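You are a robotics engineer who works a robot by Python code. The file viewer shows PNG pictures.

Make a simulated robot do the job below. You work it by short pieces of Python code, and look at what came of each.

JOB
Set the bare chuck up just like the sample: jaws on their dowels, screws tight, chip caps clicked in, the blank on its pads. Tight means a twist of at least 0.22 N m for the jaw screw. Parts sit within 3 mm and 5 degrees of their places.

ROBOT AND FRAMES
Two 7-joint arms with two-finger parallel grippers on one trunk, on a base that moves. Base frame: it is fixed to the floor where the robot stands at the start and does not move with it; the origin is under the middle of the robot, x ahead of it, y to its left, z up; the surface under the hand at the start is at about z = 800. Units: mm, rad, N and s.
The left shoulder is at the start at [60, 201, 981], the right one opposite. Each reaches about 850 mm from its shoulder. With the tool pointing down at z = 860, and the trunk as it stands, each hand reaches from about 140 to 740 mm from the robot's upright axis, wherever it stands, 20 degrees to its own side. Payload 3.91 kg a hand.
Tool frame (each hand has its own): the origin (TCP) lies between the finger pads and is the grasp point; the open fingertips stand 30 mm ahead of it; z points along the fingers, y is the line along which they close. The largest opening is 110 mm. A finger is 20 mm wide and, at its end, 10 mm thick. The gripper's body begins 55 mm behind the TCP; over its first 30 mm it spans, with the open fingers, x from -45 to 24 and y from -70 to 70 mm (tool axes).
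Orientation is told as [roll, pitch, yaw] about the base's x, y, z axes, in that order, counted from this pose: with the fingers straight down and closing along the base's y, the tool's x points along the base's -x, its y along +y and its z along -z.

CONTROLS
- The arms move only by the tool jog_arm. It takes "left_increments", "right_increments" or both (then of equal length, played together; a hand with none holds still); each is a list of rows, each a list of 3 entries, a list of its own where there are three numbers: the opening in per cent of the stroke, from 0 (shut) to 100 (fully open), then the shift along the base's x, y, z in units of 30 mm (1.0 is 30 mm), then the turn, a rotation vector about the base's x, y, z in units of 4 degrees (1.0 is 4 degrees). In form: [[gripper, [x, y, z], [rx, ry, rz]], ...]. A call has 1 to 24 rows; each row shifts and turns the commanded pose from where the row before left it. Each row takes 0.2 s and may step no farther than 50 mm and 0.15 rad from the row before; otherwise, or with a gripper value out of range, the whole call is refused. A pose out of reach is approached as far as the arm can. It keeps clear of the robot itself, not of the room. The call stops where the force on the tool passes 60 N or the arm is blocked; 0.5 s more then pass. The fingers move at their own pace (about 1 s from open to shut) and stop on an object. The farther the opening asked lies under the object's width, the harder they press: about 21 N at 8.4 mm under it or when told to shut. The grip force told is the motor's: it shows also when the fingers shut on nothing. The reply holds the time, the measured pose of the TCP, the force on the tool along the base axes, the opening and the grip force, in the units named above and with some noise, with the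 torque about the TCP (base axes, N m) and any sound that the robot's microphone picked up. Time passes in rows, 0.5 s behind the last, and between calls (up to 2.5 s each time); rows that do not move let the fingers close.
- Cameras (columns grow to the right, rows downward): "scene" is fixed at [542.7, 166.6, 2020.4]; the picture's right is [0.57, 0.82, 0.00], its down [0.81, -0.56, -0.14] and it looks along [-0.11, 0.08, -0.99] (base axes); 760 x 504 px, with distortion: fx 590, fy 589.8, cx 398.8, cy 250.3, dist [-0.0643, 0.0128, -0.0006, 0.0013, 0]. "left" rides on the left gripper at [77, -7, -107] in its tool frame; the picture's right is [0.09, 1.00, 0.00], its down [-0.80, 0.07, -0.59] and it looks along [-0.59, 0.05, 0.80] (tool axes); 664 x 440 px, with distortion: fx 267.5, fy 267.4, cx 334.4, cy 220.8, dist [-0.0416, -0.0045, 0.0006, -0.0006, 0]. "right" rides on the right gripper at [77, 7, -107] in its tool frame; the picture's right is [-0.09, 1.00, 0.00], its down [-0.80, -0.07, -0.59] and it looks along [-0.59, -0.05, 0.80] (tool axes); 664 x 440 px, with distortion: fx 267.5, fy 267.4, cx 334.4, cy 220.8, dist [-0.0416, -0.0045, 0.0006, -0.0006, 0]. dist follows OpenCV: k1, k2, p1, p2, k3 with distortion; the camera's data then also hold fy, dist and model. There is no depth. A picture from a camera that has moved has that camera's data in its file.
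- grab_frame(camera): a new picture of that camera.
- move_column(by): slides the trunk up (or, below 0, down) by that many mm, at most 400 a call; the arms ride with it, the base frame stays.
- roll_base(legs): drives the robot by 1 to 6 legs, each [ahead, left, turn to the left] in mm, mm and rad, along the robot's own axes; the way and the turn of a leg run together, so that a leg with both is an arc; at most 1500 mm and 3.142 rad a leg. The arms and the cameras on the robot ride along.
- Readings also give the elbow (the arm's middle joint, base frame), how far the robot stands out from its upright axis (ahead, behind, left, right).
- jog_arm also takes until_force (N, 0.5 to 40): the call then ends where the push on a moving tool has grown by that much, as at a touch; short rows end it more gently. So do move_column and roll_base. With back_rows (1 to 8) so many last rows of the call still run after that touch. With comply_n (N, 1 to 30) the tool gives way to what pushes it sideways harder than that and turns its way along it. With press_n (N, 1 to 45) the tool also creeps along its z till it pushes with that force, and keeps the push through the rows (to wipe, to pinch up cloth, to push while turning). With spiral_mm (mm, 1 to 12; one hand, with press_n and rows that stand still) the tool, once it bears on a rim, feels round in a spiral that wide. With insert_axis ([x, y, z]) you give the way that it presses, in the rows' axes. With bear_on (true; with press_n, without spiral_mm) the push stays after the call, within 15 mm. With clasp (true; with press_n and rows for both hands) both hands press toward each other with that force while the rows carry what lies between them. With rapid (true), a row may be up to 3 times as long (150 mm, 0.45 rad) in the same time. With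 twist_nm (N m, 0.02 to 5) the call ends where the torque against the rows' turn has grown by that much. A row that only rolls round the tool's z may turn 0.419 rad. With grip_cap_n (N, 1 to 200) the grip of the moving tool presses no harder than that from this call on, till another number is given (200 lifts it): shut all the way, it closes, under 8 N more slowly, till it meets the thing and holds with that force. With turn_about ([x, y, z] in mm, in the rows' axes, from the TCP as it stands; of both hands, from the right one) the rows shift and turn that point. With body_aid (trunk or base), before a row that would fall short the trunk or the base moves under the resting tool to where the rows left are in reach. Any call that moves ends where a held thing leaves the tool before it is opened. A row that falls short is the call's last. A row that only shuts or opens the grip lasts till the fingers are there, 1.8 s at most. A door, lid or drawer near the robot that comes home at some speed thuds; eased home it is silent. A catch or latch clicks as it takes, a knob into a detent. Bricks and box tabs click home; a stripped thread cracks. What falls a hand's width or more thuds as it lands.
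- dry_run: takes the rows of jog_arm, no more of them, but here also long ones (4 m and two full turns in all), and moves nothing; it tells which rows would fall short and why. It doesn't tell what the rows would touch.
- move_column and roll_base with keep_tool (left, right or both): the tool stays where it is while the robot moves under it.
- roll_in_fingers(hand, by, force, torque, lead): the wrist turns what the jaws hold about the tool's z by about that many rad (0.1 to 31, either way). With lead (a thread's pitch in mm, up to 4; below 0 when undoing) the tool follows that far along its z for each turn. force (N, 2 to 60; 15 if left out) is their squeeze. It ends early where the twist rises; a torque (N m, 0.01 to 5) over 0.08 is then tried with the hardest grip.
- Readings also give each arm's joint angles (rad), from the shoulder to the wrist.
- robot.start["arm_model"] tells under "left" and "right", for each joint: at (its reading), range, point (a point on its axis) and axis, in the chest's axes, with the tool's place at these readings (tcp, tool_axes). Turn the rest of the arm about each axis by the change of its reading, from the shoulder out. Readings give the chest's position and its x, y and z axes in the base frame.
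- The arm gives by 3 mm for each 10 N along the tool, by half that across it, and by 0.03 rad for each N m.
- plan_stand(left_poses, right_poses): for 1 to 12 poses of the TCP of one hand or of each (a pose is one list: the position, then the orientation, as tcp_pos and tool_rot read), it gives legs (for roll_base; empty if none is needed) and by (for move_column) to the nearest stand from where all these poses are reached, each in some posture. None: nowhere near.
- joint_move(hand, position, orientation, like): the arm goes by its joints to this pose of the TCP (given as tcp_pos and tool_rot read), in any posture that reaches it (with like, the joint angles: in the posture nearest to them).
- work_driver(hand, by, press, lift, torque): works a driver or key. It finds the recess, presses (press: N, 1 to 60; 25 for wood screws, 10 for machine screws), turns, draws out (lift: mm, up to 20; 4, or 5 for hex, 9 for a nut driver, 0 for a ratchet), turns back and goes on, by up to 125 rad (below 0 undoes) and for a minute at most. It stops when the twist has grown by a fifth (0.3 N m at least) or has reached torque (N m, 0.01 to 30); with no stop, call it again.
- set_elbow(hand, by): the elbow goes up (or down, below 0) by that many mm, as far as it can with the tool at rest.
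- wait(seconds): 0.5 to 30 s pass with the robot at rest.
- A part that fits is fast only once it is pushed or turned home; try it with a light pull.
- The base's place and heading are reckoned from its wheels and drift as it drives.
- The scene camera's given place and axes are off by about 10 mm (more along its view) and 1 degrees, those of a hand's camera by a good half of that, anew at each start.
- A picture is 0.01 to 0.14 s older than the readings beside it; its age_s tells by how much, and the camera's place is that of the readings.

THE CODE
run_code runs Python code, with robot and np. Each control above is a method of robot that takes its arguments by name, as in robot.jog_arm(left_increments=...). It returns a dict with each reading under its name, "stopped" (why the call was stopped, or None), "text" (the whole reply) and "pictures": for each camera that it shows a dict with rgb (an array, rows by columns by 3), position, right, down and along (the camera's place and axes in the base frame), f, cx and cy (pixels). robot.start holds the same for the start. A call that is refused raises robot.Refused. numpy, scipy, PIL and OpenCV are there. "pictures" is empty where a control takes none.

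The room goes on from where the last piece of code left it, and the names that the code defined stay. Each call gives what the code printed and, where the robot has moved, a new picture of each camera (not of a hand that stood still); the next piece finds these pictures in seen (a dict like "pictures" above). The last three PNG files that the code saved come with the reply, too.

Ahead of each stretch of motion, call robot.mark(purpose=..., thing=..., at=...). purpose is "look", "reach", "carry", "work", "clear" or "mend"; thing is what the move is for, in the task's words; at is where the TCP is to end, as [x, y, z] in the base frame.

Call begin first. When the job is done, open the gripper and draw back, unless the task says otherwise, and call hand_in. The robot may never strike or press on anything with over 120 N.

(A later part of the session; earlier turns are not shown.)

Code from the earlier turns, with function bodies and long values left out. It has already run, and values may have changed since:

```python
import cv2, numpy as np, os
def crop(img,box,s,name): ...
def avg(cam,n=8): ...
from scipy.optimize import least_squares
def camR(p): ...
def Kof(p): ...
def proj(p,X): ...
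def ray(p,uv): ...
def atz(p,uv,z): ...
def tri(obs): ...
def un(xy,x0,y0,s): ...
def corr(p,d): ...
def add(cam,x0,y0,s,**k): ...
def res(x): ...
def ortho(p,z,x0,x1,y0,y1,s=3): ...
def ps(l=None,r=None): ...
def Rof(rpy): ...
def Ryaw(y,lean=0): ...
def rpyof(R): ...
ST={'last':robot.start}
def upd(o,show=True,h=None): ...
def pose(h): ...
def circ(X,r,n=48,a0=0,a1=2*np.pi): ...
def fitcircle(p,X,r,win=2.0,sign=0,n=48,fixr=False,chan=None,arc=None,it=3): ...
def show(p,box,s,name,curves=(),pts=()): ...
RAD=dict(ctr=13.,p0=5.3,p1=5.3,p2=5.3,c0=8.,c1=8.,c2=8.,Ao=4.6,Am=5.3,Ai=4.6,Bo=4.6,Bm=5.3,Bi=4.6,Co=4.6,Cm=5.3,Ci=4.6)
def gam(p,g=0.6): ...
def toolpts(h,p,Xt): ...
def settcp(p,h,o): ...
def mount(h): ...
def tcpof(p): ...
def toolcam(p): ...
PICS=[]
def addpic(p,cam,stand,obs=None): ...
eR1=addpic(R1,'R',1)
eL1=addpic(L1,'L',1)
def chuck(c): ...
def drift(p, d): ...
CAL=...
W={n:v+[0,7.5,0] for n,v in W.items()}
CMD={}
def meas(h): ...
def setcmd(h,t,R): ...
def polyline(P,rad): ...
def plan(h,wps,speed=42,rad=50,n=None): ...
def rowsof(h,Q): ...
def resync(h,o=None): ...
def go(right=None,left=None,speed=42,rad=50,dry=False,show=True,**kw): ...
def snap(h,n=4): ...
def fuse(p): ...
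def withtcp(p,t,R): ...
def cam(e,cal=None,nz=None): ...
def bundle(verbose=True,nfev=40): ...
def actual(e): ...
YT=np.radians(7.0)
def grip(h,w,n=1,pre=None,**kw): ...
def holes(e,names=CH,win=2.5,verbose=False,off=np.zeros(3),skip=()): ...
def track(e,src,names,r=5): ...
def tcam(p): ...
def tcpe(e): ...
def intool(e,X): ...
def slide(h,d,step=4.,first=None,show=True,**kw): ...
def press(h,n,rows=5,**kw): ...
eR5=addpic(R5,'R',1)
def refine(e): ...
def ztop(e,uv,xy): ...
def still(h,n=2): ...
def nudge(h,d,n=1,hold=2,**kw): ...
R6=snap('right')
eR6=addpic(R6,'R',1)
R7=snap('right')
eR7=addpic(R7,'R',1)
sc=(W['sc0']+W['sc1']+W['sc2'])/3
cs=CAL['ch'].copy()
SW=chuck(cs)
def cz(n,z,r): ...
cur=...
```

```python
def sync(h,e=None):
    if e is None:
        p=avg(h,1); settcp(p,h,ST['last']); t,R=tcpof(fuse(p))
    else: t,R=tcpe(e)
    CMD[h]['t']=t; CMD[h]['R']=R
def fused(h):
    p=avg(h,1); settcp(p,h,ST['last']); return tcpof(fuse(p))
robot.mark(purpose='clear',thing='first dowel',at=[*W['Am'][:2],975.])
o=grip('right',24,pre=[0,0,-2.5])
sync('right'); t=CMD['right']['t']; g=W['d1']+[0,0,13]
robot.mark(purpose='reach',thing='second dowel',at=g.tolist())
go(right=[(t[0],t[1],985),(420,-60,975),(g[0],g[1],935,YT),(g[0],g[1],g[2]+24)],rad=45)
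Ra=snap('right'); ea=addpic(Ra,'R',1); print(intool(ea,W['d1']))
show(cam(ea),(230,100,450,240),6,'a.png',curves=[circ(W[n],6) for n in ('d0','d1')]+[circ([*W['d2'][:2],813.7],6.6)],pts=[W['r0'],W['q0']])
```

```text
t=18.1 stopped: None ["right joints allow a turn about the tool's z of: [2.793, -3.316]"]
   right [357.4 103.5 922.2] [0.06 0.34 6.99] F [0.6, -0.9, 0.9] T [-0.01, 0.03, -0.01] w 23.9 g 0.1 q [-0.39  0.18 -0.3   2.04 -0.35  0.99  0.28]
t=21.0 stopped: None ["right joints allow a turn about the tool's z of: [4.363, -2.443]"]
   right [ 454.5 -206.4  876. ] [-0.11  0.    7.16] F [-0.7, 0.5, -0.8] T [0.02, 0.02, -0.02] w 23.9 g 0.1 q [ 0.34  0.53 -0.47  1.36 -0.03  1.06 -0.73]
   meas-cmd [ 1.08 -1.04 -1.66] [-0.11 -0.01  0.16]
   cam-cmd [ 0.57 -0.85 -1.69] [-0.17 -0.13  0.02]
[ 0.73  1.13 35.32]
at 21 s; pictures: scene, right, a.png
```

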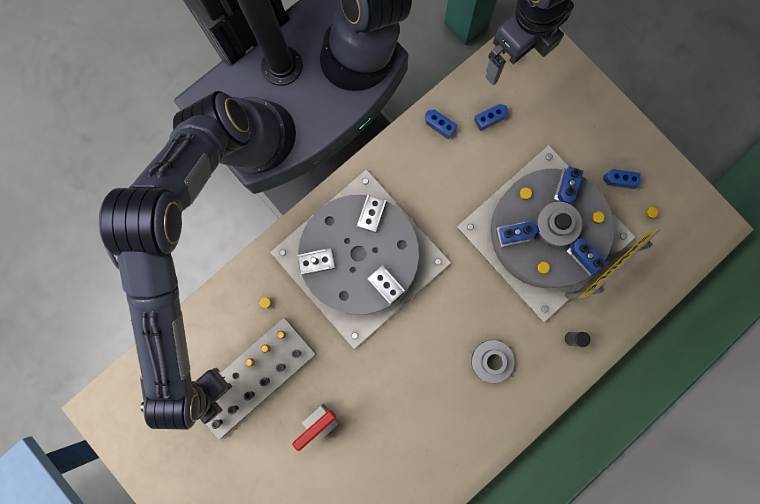

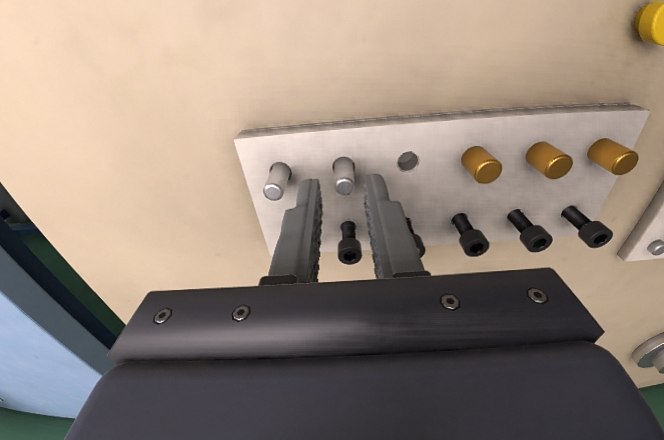

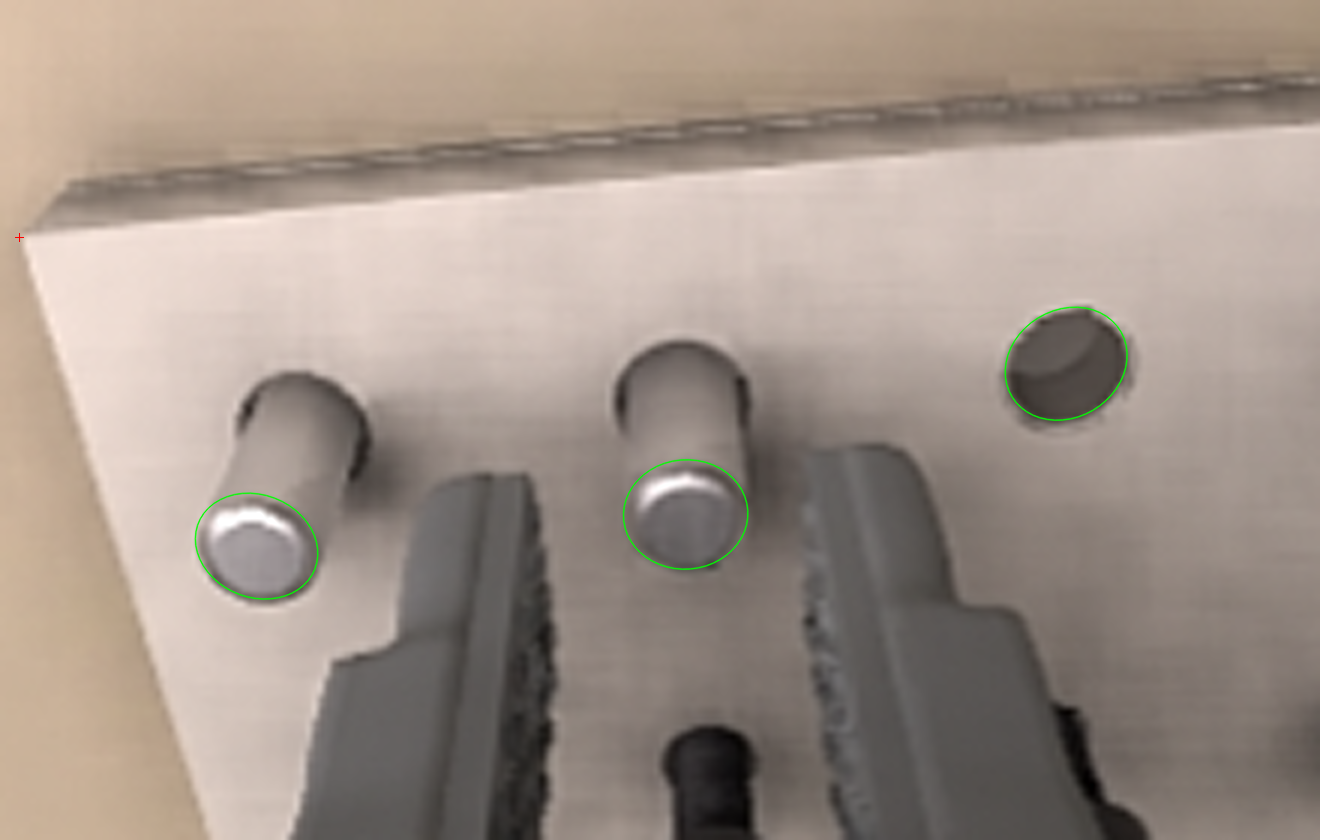

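```python
def descend_grip(h,e,tgt,n=3,close=0,**kw):
    t,R=tcpe(e); d=np.array(tgt)-t; g=CMD[h]['g']; wz=np.array([.45,.35,.2]) if n==3 else np.ones(n)/n; wl=np.zeros(n); wl[:2]=[.7,.3]
    rows=[[g,[d[0]*wl[i]/30,d[1]*wl[i]/30,d[2]*wz[i]/30],[0,0,0]] for i in range(n)]+[[g,[0,0,0],[0,0,0]],[close/1.1,[0,0,0],[0,0,0]]]
    o=upd(robot.jog_arm(**{h+'_increments':rows},**kw),True,h); CMD[h]['t']=CMD[h]['t']+d; CMD[h]['g']=close/1.1
    if o['stopped']: resync(h)
    return o
def look_chuck(h,skip=(),stand=None):
    p=snap(h); e=addpic(p,'R' if h=='right' else 'L',CAL['cur']); print('   ',holes(e,skip=skip)); refine(e); return e
def held(p,Xt): 
    return np.atleast_2d(Xt)
def overlay_tool(e,Xt): t,R=tcpe(e); return t+np.atleast_2d(Xt)@R.T
o=descend_grip('right',ea,W['d1']+[0,0,13])
tg,Rg=fused('right'); print('in hand',(W['d1']-tg)@Rg)
if 9.5<o['right_gripper_width']<12.5:
    t=CMD['right']['t']; a=W['Cm']
    robot.mark(purpose='carry',thing='second dowel',at=[*a[:2],929.])
    go(right=[(t[0],t[1],915),(460,-20,990),(a[0],a[1],985),(a[0],a[1],948)],rad=45)
    e=look_chuck('right',skip=('Am','Ai','Cm','Co'))
    print('hole in tool',intool(e,W['Cm']))
    show(cam(e),(270,120,420,240),8,'a.png',curves=[circ(W['Cm'],6.45),overlay_tool(e,circ([0,0,13],6)),overlay_tool(e,circ([0,0,52.6],5.5))])
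```

```text
t=22.7 stopped: None ["right joints allow a turn about the tool's z of: [4.363, -2.618]"]
   right [ 450.4 -206.1  854.1] [ 0.17 -0.34  7.16] F [-0.3, -0.1, 0.1] T [-0.02, -0.01, -0.03] w 10.9 g 21.1 q [ 0.37  0.56 -0.46  1.39 -0.01  1.   -0.75]
in hand [-2.62 -0.24 13.21]
t=26.6 stopped: None ["right joints allow a turn about the tool's z of: [3.665, -3.665]"]
   right [475.7 194.5 946.2] [-0.11 -0.23  7.1 ] F [0.5, -1.3, -0.5] T [-0.01, -0.01, 0.0] w 10.9 g 20.7 q [-0.48  0.55 -0.32  1.54 -0.2   1.14  0.28]
   meas-cmd [ 1.44  0.79 -1.8 ] [-0.09 -0.24  0.1 ]
   cam-cmd [ 0.71  1.84 -2.41] [-0.   -0.44  0.04]
    ['p1', 'c1', 'c2', 'Ci']
   tcp by picture [475.24 195.55 947.  ] [-0.11 -0.33  7.07] nz [-0.09  0.53  1.1 ] n 4 rms 0.73
hole in tool [ 1.55 -1.59 61.31]
at 27 s; pictures: scene, right, a.png
```

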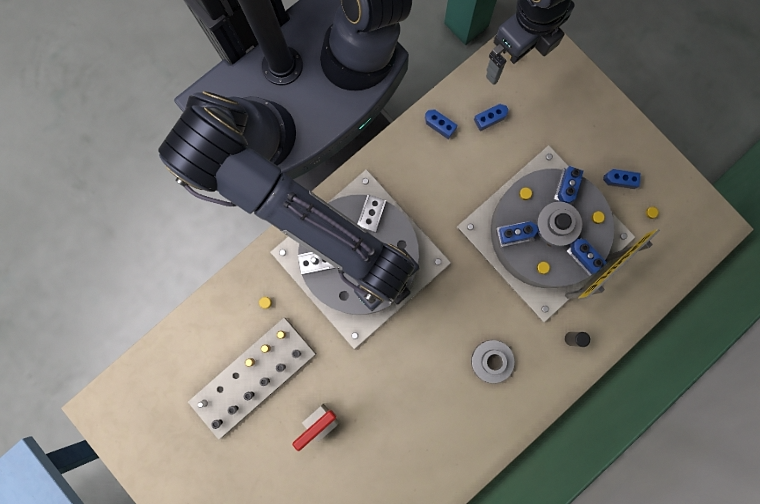

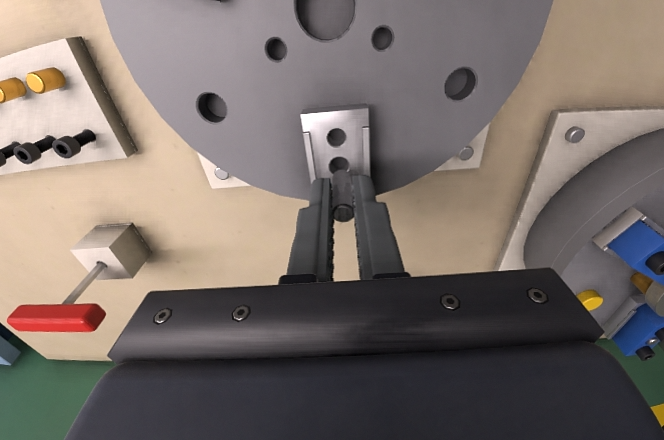

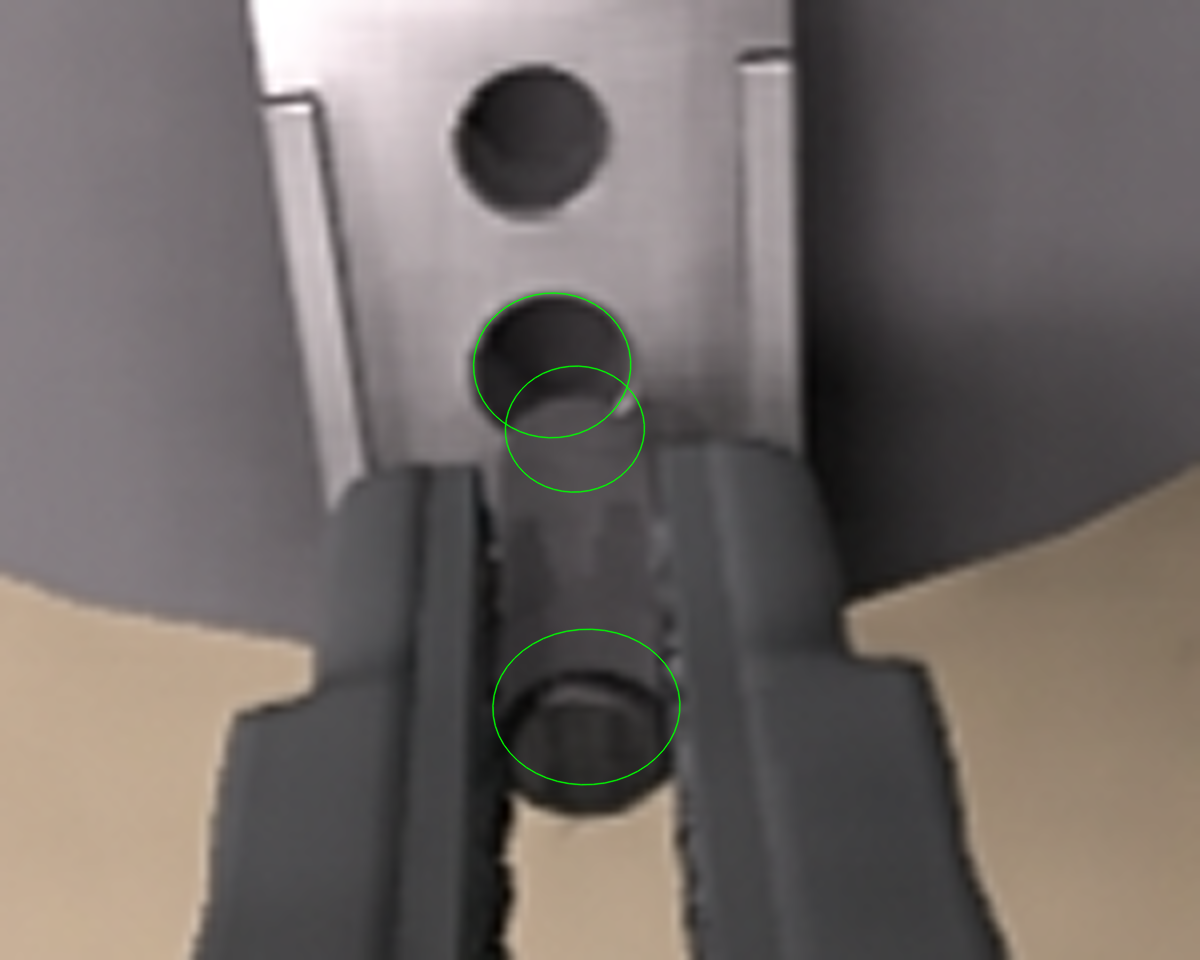

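```python
def insert(h,e,hole,inhand,depth,first=2.5,force=6,step=4):
    t,R=tcpe(e); d=np.array(hole)-(t+R@np.array(inhand)); print('   shift',d)
    return slide(h,[0,0,d[2]-depth+first],step=step,first=[d[0],d[1],-first],until_force=force)
eC=e
o=insert('right',e,W['Cm'],[-2.4,-0.15,52.8],14,force=7)
e=look_chuck('right',skip=('Am','Ai','Cm','Co'))
show(cam(e),(270,120,420,240),8,'a.png',curves=[circ(W['Cm'],6.45),circ([*W['Cm'][:2],915.7],6)])
```

```text
shift [-3.69 -1.92 -8.53]
t=28.3 stopped: None ["right joints allow a turn about the tool's z of: [3.665, -3.665]"]
   right [471.1 192.7 926. ] [ 0.11 -0.8   7.05] F [4.1, 2.0, 0.7] T [0.12, -0.16, 0.01] w 10.9 g 21.3 q [-0.47  0.56 -0.32  1.6  -0.2   1.07  0.28]
   cam-cmd [-0.91  1.78  0.55] [ 0.24 -0.81  0.09]
    ['c1', 'c2']
   tcp by picture [470.94 193.1  926.95] [ 0.12 -0.82  7.07] nz [ 0.56 -0.03  0.94] n 2 rms 0.06
at 28 s; pictures: scene, right, a.png
```

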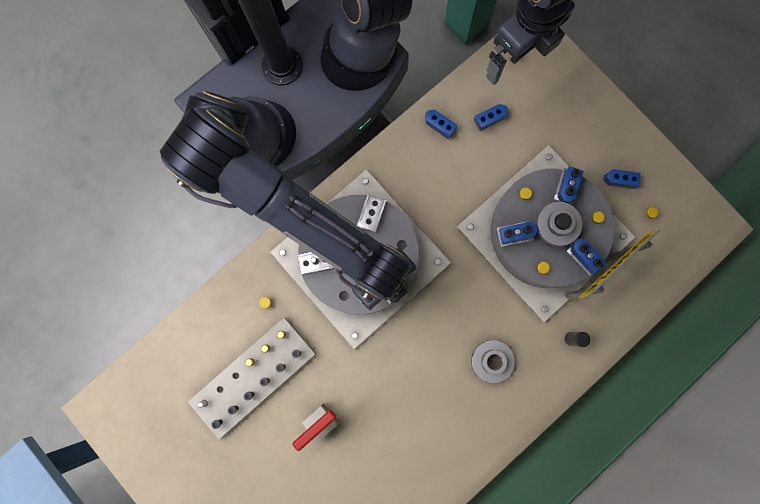

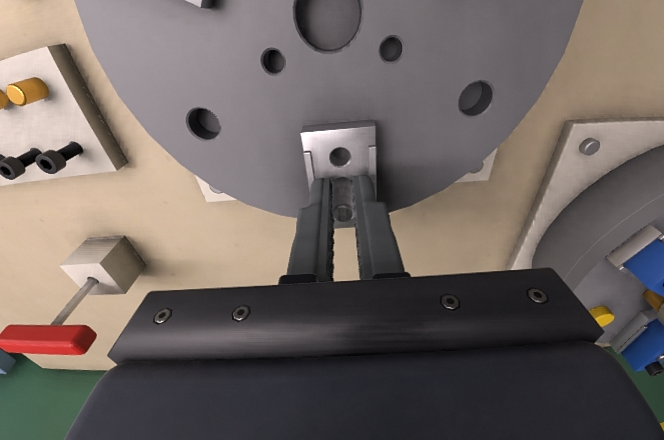

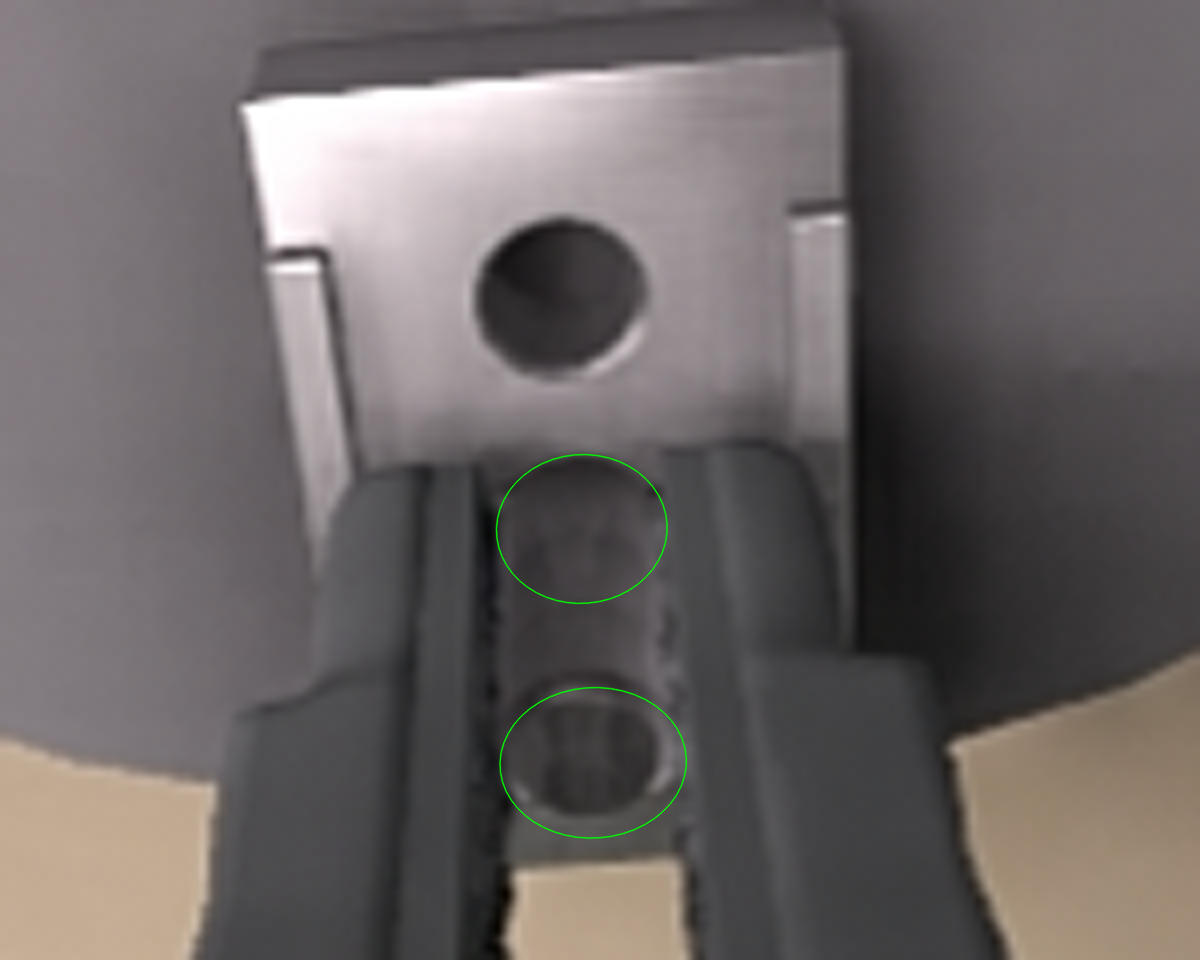

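```python
o=slide('right',[0,0,-7],step=2,first=[0.9,0.35,-1],until_force=8)
e=look_chuck('right',skip=('Am','Ai','Cm','Co'))
show(cam(e),(270,120,420,240),8,'a.png',curves=[circ(W['Cm'],6.45),circ([*W['Cm'][:2],913.7],6)])
```

```text
t=29.5 stopped: stopped in row 3 (right hand): the force on the tool changed by as much as was asked; the commanded pose now lies on the row's line, as far along as the tool got ["right joints allow a turn about the tool's z of: [3.665, -3.665]", "stopped in row 3 (right hand): the force on the tool changed by as much as was asked; the commanded pose now lies on the row's line, as far along as the tool got"]
   right [471.5 192.6 925.9] [ 0.11 -0.57  7.16] F [0.5, 0.6, -0.4] T [0.05, 0.0, 0.01] w 10.9 g 20.8 q [-0.47  0.56 -0.32  1.59 -0.2   1.08  0.28]
   cam-cmd [-0.35  0.44 -0.01] [ 0.08  0.13 -0.13]
    ['c1', 'c2']
   tcp by picture [471.47 193.11 926.82] [ 0.16 -0.51  7.11] nz [0.15 0.29 0.92] n 2 rms 0.09
at 29 s; pictures: scene, a.png
```

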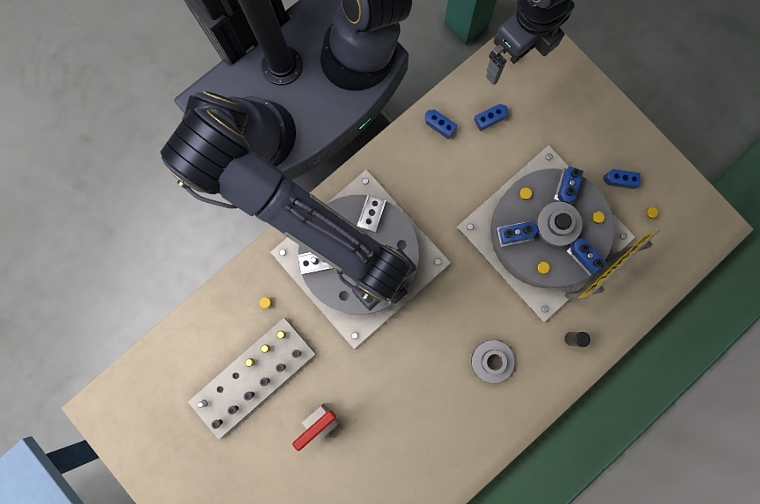

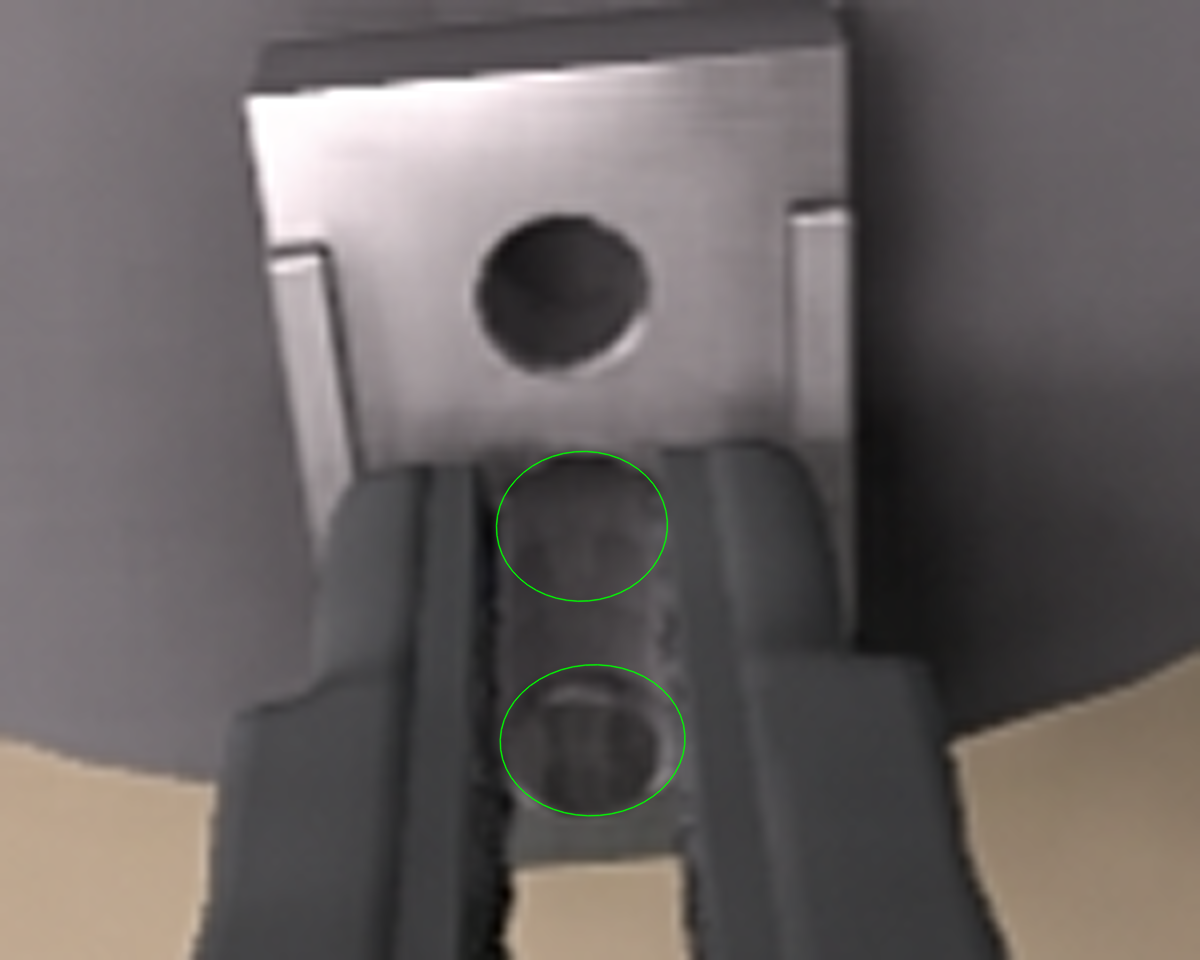

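```python
def polyline(P,rad):
    P=[np.array(a,float) for a in P]; out=[P[0]]
    for i in range(1,len(P)-1):
        a,b,c=P[i-1],P[i],P[i+1]; la,lc=np.linalg.norm((b-a)[:3]),np.linalg.norm((c-b)[:3])
        ra=min(rad,la*0.5 if i>1 else max(la-STRAIGHT[0],la*.15))/max(la,1e-6); rc=min(rad,lc*0.5 if i<len(P)-2 else max(lc-STRAIGHT[1],lc*.15))/max(lc,1e-6)
        s,e=b+(a-b)*ra,b+(c-b)*rc
        for u in np.linspace(0,1,15): out.append((1-u)**2*s+2*u*(1-u)*b+u*u*e)
    out.append(P[-1]); return np.array(out)
STRAIGHT=[30,28]
robot.mark(purpose='clear',thing='second dowel',at=[*W['Cm'][:2],975.])
o=grip('right',24)
sync('right'); t=CMD['right']['t']; g=W['d0']+[0,0,13]
robot.mark(purpose='reach',thing='third dowel',at=g.tolist())
go(right=[(t[0],t[1],990),(465,-60,985),(g[0],g[1],945,YT),(g[0],g[1],g[2]+24)],rad=45)
Ra=snap('right'); ea=addpic(Ra,'R',1); print(intool(ea,W['d0']))
show(cam(ea),(230,100,500,240),5,'a.png',curves=[circ(W[n],6) for n in ('d0',)]+[circ([*W[n][:2],813.7],6.6) for n in ('d1','d2')],pts=[W['r0'],W['q0']])
```

```text
t=30.3 stopped: None ["right joints allow a turn about the tool's z of: [3.665, -3.665]"]
   right [471.3 192.6 926.7] [-0.23 -0.11  7.16] F [0.2, 0.3, 0.5] T [0.01, 0.01, -0.03] w 23.6 g 0.1 q [-0.47  0.57 -0.32  1.59 -0.2   1.09  0.28]
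t=34.3 stopped: None ["right joints allow a turn about the tool's z of: [4.363, -2.443]"]
   right [ 459.8 -245.8  878.3] [-0.11 -0.11  7.16] F [0.1, -0.1, -0.3] T [0.03, -0.01, 0.01] w 23.6 g 0.1 q [ 0.45  0.59 -0.44  1.22 -0.    1.13 -0.81]
   meas-cmd [1.13 1.51 1.11] [-0.1  -0.13  0.16]
   cam-cmd [-0.26  2.06  2.79] [-0.19 -0.14  0.16]
[ 0.73 -1.61 38.96]
at 34 s; pictures: scene, right, a.png
```

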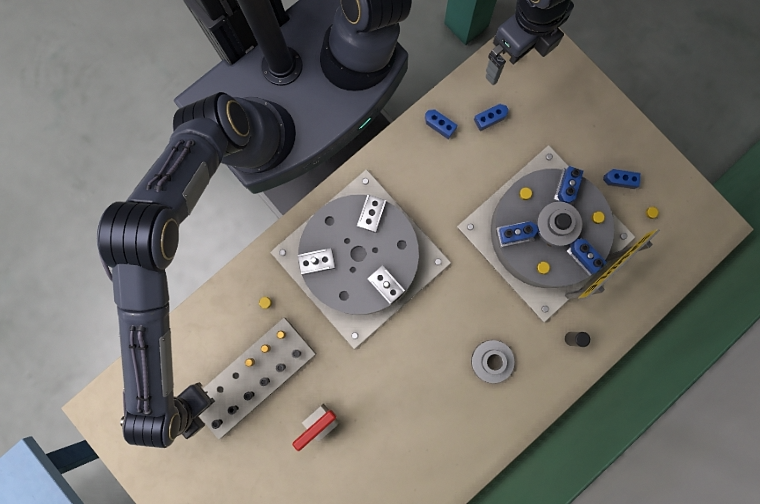

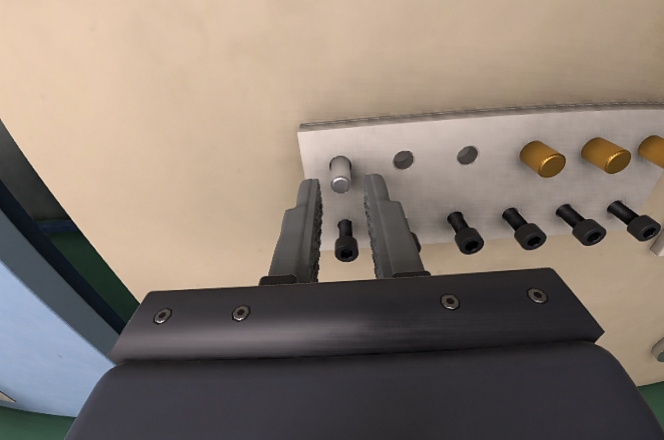

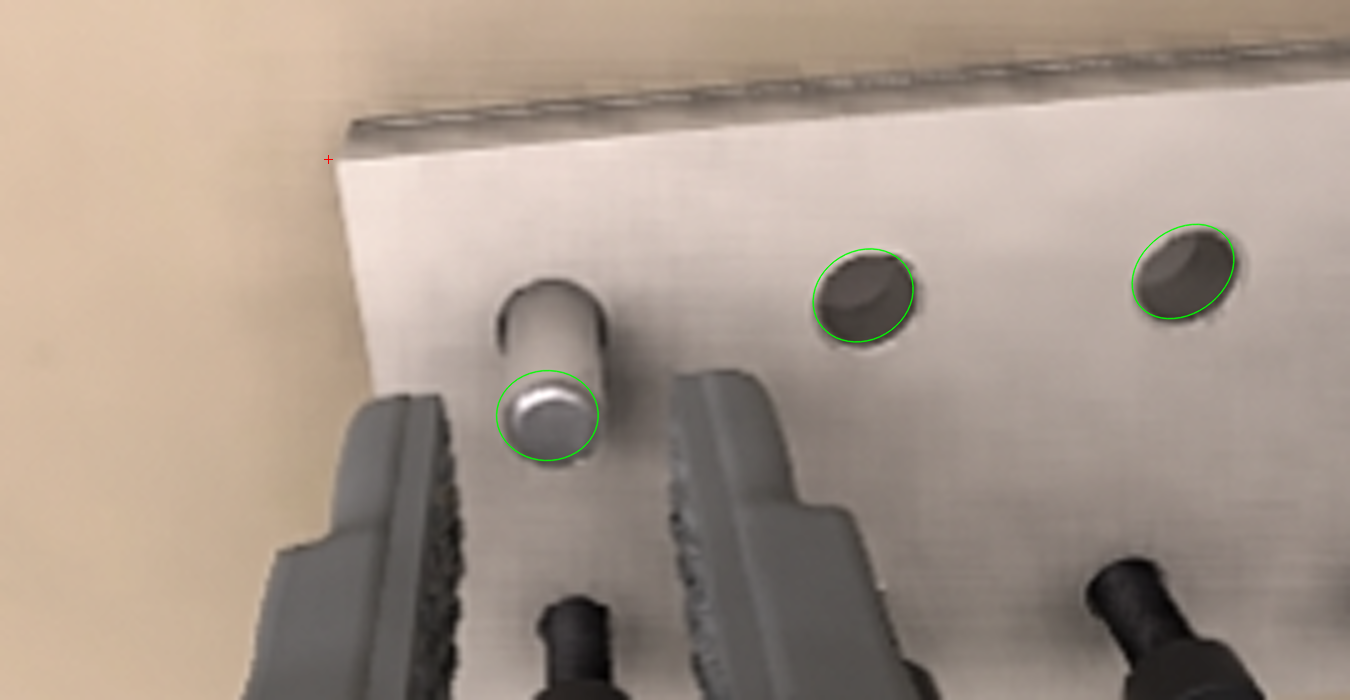

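```python
for n in ('d0','d1','d2'): W['h'+n]=np.array([*W[n][:2],813.7]); RAD['h'+n]=6.75
print(holes(ea,['hd1','hd2'],verbose=True)); ea['obs']['d0']=(un((552,418),230,100,5),.3); ea['obs']['r0']=(un((335,161),230,100,5),.4); refine(ea)
o=descend_grip('right',ea,W['d0']+[0,0,13])
tg,Rg=fused('right'); print('in hand',(W['d0']-tg)@Rg)
if 9.5<o['right_gripper_width']<12.5:
    t=CMD['right']['t']; a=W['Bm']
    robot.mark(purpose='carry',thing='third dowel',at=[*a[:2],927.])
    go(right=[(t[0],t[1],920),(430,-30,1005),(a[0],a[1],1005),(a[0],a[1],948)],rad=45)
    e=look_chuck('right',skip=('Am','Cm','Bm'))
    print('hole in tool',intool(e,W['Bm']))
    show(cam(e),(270,120,420,240),8,'a.png',curves=[circ(W['Bm'],6.45),overlay_tool(e,circ([0,0,13],6)),overlay_tool(e,circ([0,0,52.6],5.5))])
    show(cam(e),(90,130,250,290),7,'b.png',curves=[circ([*W['Am'][:2],914],5.5),circ(W['Am'],6.45)])
```

```text
hd1 True [0.65 0.67 0.  ] r 6.66 rms 0.27 n 1.00
hd2 True [0.75 0.81 0.  ] r 6.59 rms 0.19 n 1.00
['hd1', 'hd2']
   tcp by picture [ 458.65 -246.13  879.06] [-0.21 -0.09  7.27] nz [-0.46 -0.61 -0.08] n 4 rms 0.63
t=35.9 stopped: None ["right joints allow a turn about the tool's z of: [4.363, -2.443]"]
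   right [ 460.  -247.4  852.6] [ 0.06 -0.06  7.28] F [0.7, 2.1, 0.6] T [0.06, -0.03, 0.02] w 10.7 g 21.3 q [ 0.46  0.64 -0.46  1.23  0.03  1.07 -0.83]
in hand [ 0.53 -0.17 11.84]
t=40.1 stopped: None ["right joints allow a turn about the tool's z of: [3.665, -4.538]"]
   right [339.2 252.7 947.3] [0.06 0.06 7.1 ] F [0.5, 0.2, -0.7] T [0.01, 0.01, 0.0] w 10.7 g 20.8 q [-0.66  0.35 -0.13  1.93 -0.29  1.06  0.68]
   meas-cmd [ 0.47  1.66 -0.7 ] [0.05 0.06 0.1 ]
   cam-cmd [ 0.05  1.82 -0.8 ] [ 0.03 -0.07  0.14]
    ['ctr', 'p0', 'p2', 'c2', 'Ao', 'Ai', 'Bo']
   tcp by picture [339.21 252.77 947.62] [ 0.03 -0.02  7.15] nz [ 0.22 -0.01  0.37] n 7 rms 0.50
hole in tool [ 0.7  -1.7  61.94]
at 40 s; pictures: scene, right, a.png, b.png
```

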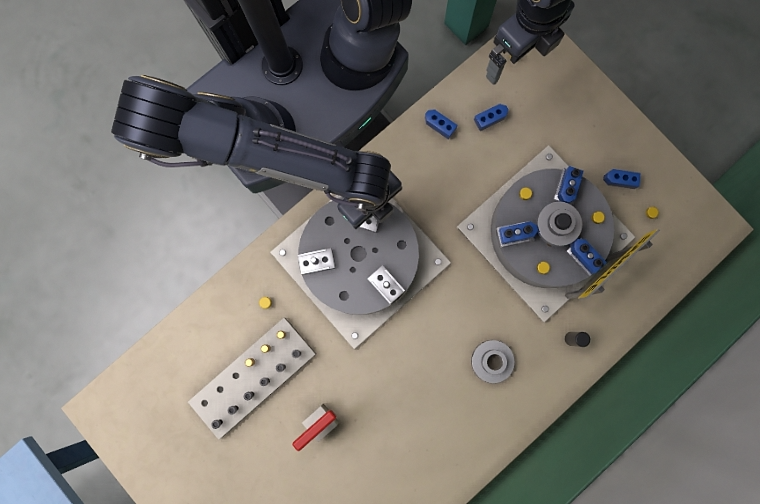

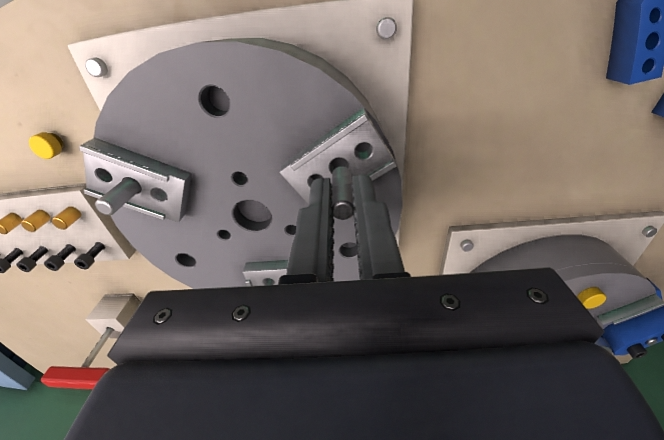

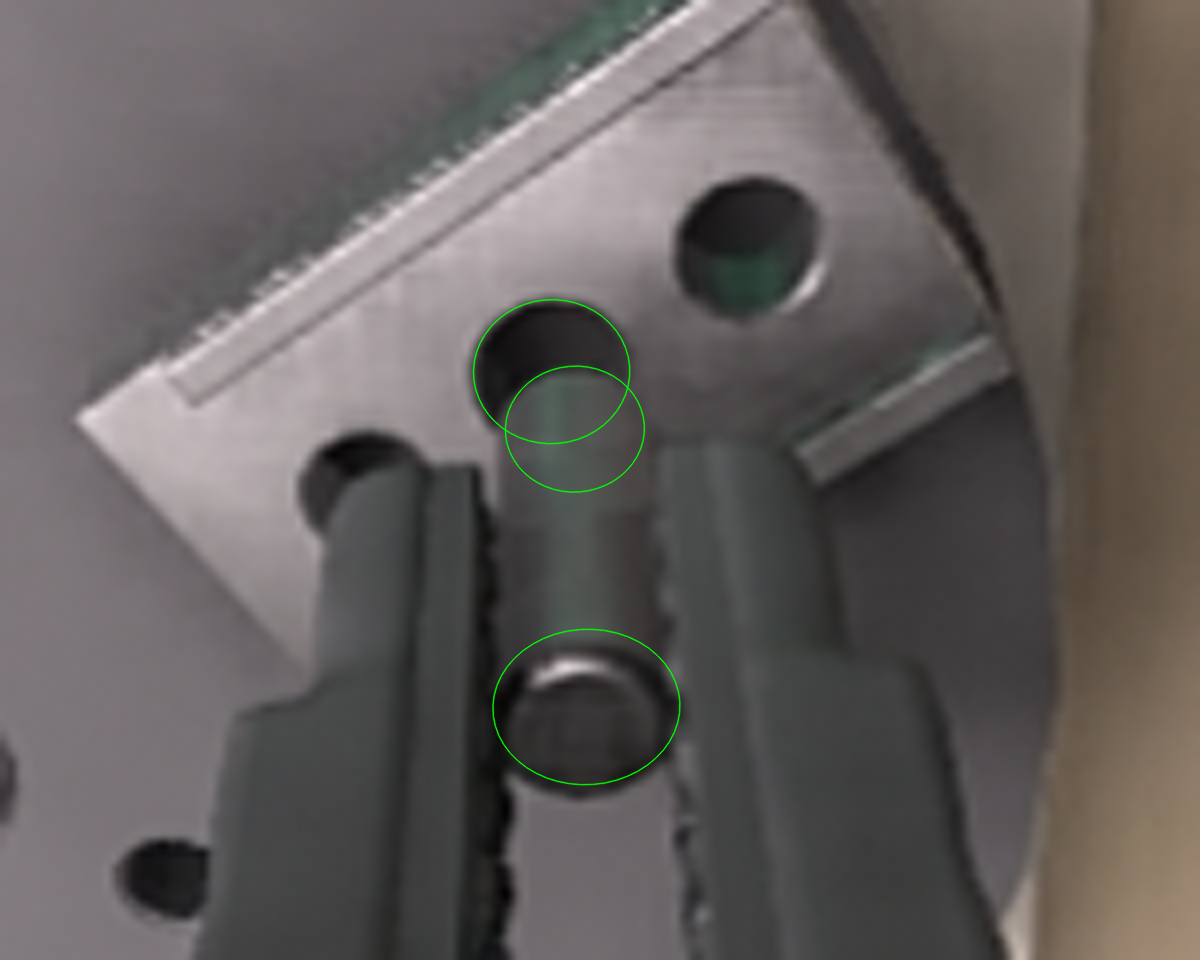

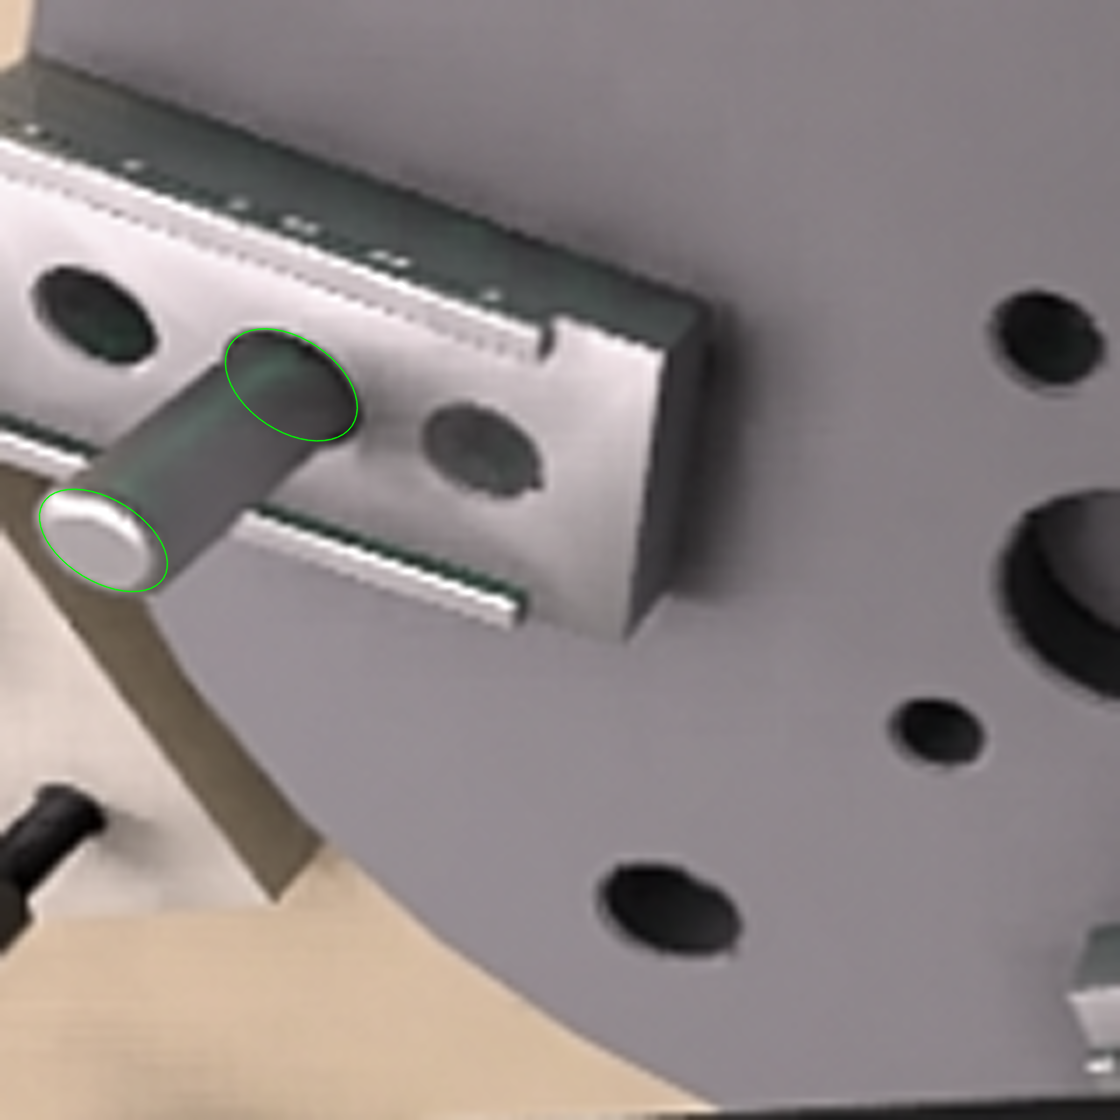

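```python
o=insert('right',e,W['Bm'],[-0.1,-0.2,51.5],18,force=8)
e=look_chuck('right',skip=('Am','Cm','Bm'))
show(cam(e),(270,120,420,240),8,'a.png',curves=[circ(W['Bm'],6.45),circ([*W['Bm'][:2],914],6)])
bundle()
for k in ('J0','J1','J2'):
    v=W[k+'i']-W[k+'o']; print(k,W[k+'m'],'nose dir',np.degrees(np.arctan2(v[1],v[0])))
print(W['cap1'],W['cap2'])
```

```text
shift [ -0.61  -1.58 -10.44]
t=41.8 stopped: stopped in row 6 (right hand): the force on the tool changed by as much as was asked; the commanded pose now lies on the row's line, as far along as the tool got ["right joints allow a turn about the tool's z of: [3.665, -4.538]", "stopped in row 6 (right hand): the force on the tool changed by as much as was asked; the commanded pose now lies on the row's line, as far along as the tool got"]
   right [339.1 249.  936.5] [0.06 0.06 7.1 ] F [0.7, -0.3, 0.0] T [0.03, 0.01, 0.02] w 10.7 g 21.0 q [-0.64  0.36 -0.14  1.95 -0.3   1.02  0.68]
   cam-cmd [-1.28 -0.76 -0.27] [ 0.05 -0.15 -0.07]
    ['ctr', 'p0', 'p2', 'c2', 'Ao', 'Ai', 'Bo']
   tcp by picture [338.61 248.9  936.41] [ 0.06 -0.02  7.1 ] nz [0.15 0.28 0.04] n 7 rms 0.44
S [  3.7    8.95 -15.05] [-0.4   0.11 -0.25] sd [2.3  2.49 1.19] [0.12 0.11 0.07]
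R [-3.73 -2.87  5.38] [-0.11 -0.25  0.05] sd [0.1  0.38 0.89] [0.05 0.04 0.04]
L [ 4.15 -5.01 -2.83] [ 0.25  0.76 -0.66] sd [0.13 0.4  0.93] [0.07 0.05 0.05]
chuck [389.88 183.05   0.12 872.52 885.08  34.06  87.95  84.99  18.95] 7.090730060342629 sd [0.45 0.2  0.   0.91 0.91 0.05 0.09 0.08 0.04]
tool [  9.17  55.11  29.53  22.99 -63.12  24.68  45.01]
{0: (array([1.21, 1.04]), 0.03)}
nfev 5 rms/sig [0.4, 0.5, 0.5, 0.5, 0.4, 0.3, 0.3, 0.7, 0.9, 0.4, 0.4, 0.4, 0, 0.7, 0.1, 0.1, 0.1, 0.5, 0.4, 0.7, 0.6, 0.5, 1.0, 0.1, 0.5]
nz last [[ 0.08  0.16  0.36  0.    0.    0.01]
 [-0.25 -0.51 -0.06 -0.01  0.    0.  ]
 [ 0.08 -0.15 -0.11  0.   -0.01  0.02]
 [ 0.01  0.12 -0.44  0.   -0.    0.02]]
J0 [248.84 488.68 822.26] nose dir -160.3265505216415
J1 [295.42 585.02 823.28] nose dir 82.23848982981065
J2 [568.37 742.53 824.12] nose dir -132.55446054952287
[209.92 717.94 811.01] [662.37 750.03 811.95]
at 42 s; pictures: scene, right, a.png
```

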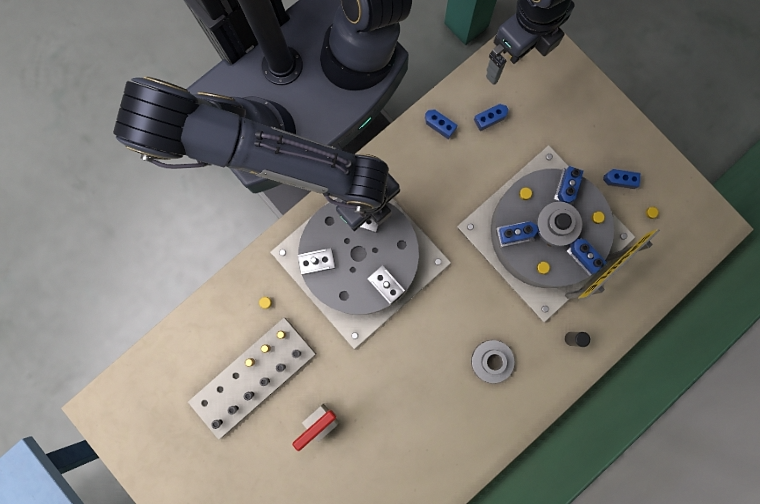

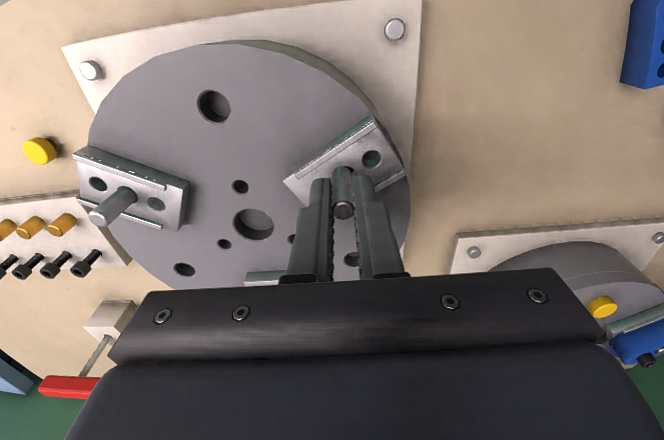

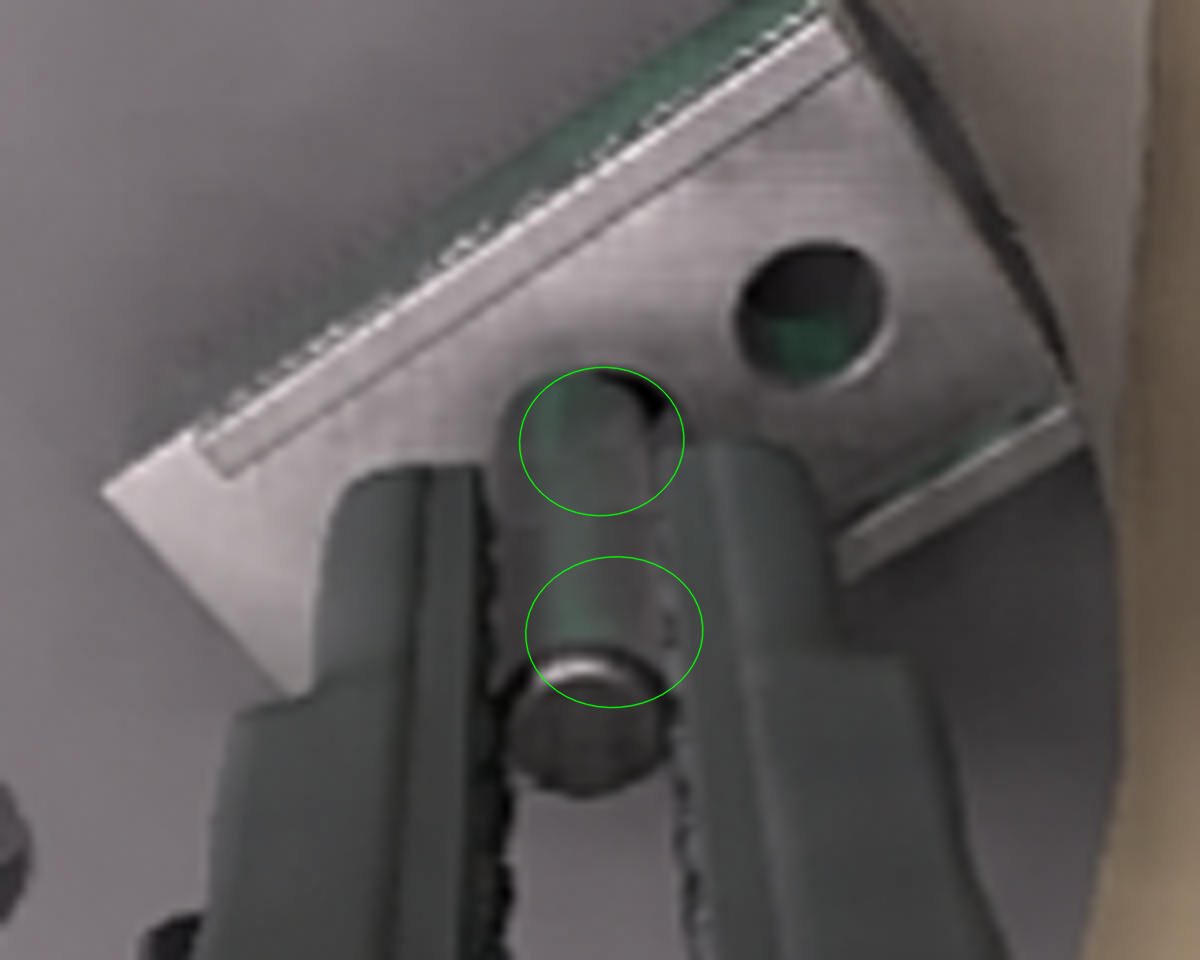

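```python
def pslide(h,d,n,hold,N,**kw):
    d=np.array(d,float); g=CMD[h]['g']
    o=upd(robot.jog_arm(**{h+'_increments':[[g,(d/n/30).tolist(),[0,0,0]]]*n+still(h,hold)},press_n=N,**kw),True,h); resync(h); return o
print(intool(e,W['Bm']))
o=pslide('right',[0,1.6,0],2,6,8)
e=look_chuck('right',skip=('Am','Cm','Bm'))
show(cam(e),(270,120,420,240),8,'a.png',curves=[circ(W['Bm'],6.45),circ([*W['Bm'][:2],913.5],6)])
```

```text
[-0.4   2.   50.84]
t=43.7 stopped: None ["right joints allow a turn about the tool's z of: [3.665, -4.538]"]
   right [339.2 250.2 930.3] [ 0.23 -0.34  7.16] F [2.7, 1.7, 0.4] T [0.04, -0.09, 0.02] w 10.7 g 20.7 q [-0.65  0.37 -0.14  1.96 -0.3   1.    0.68]
   cam-cmd [-1.29  0.47  0.39] [-0.11 -0.04 -0.11]
    ['ctr', 'p2', 'c0', 'Bo']
   tcp by picture [338.86 250.93 930.84] [ 0.19 -0.32  7.14] nz [0.31 0.49 0.35] n 4 rms 0.36
at 44 s; pictures: scene, right, a.png
```

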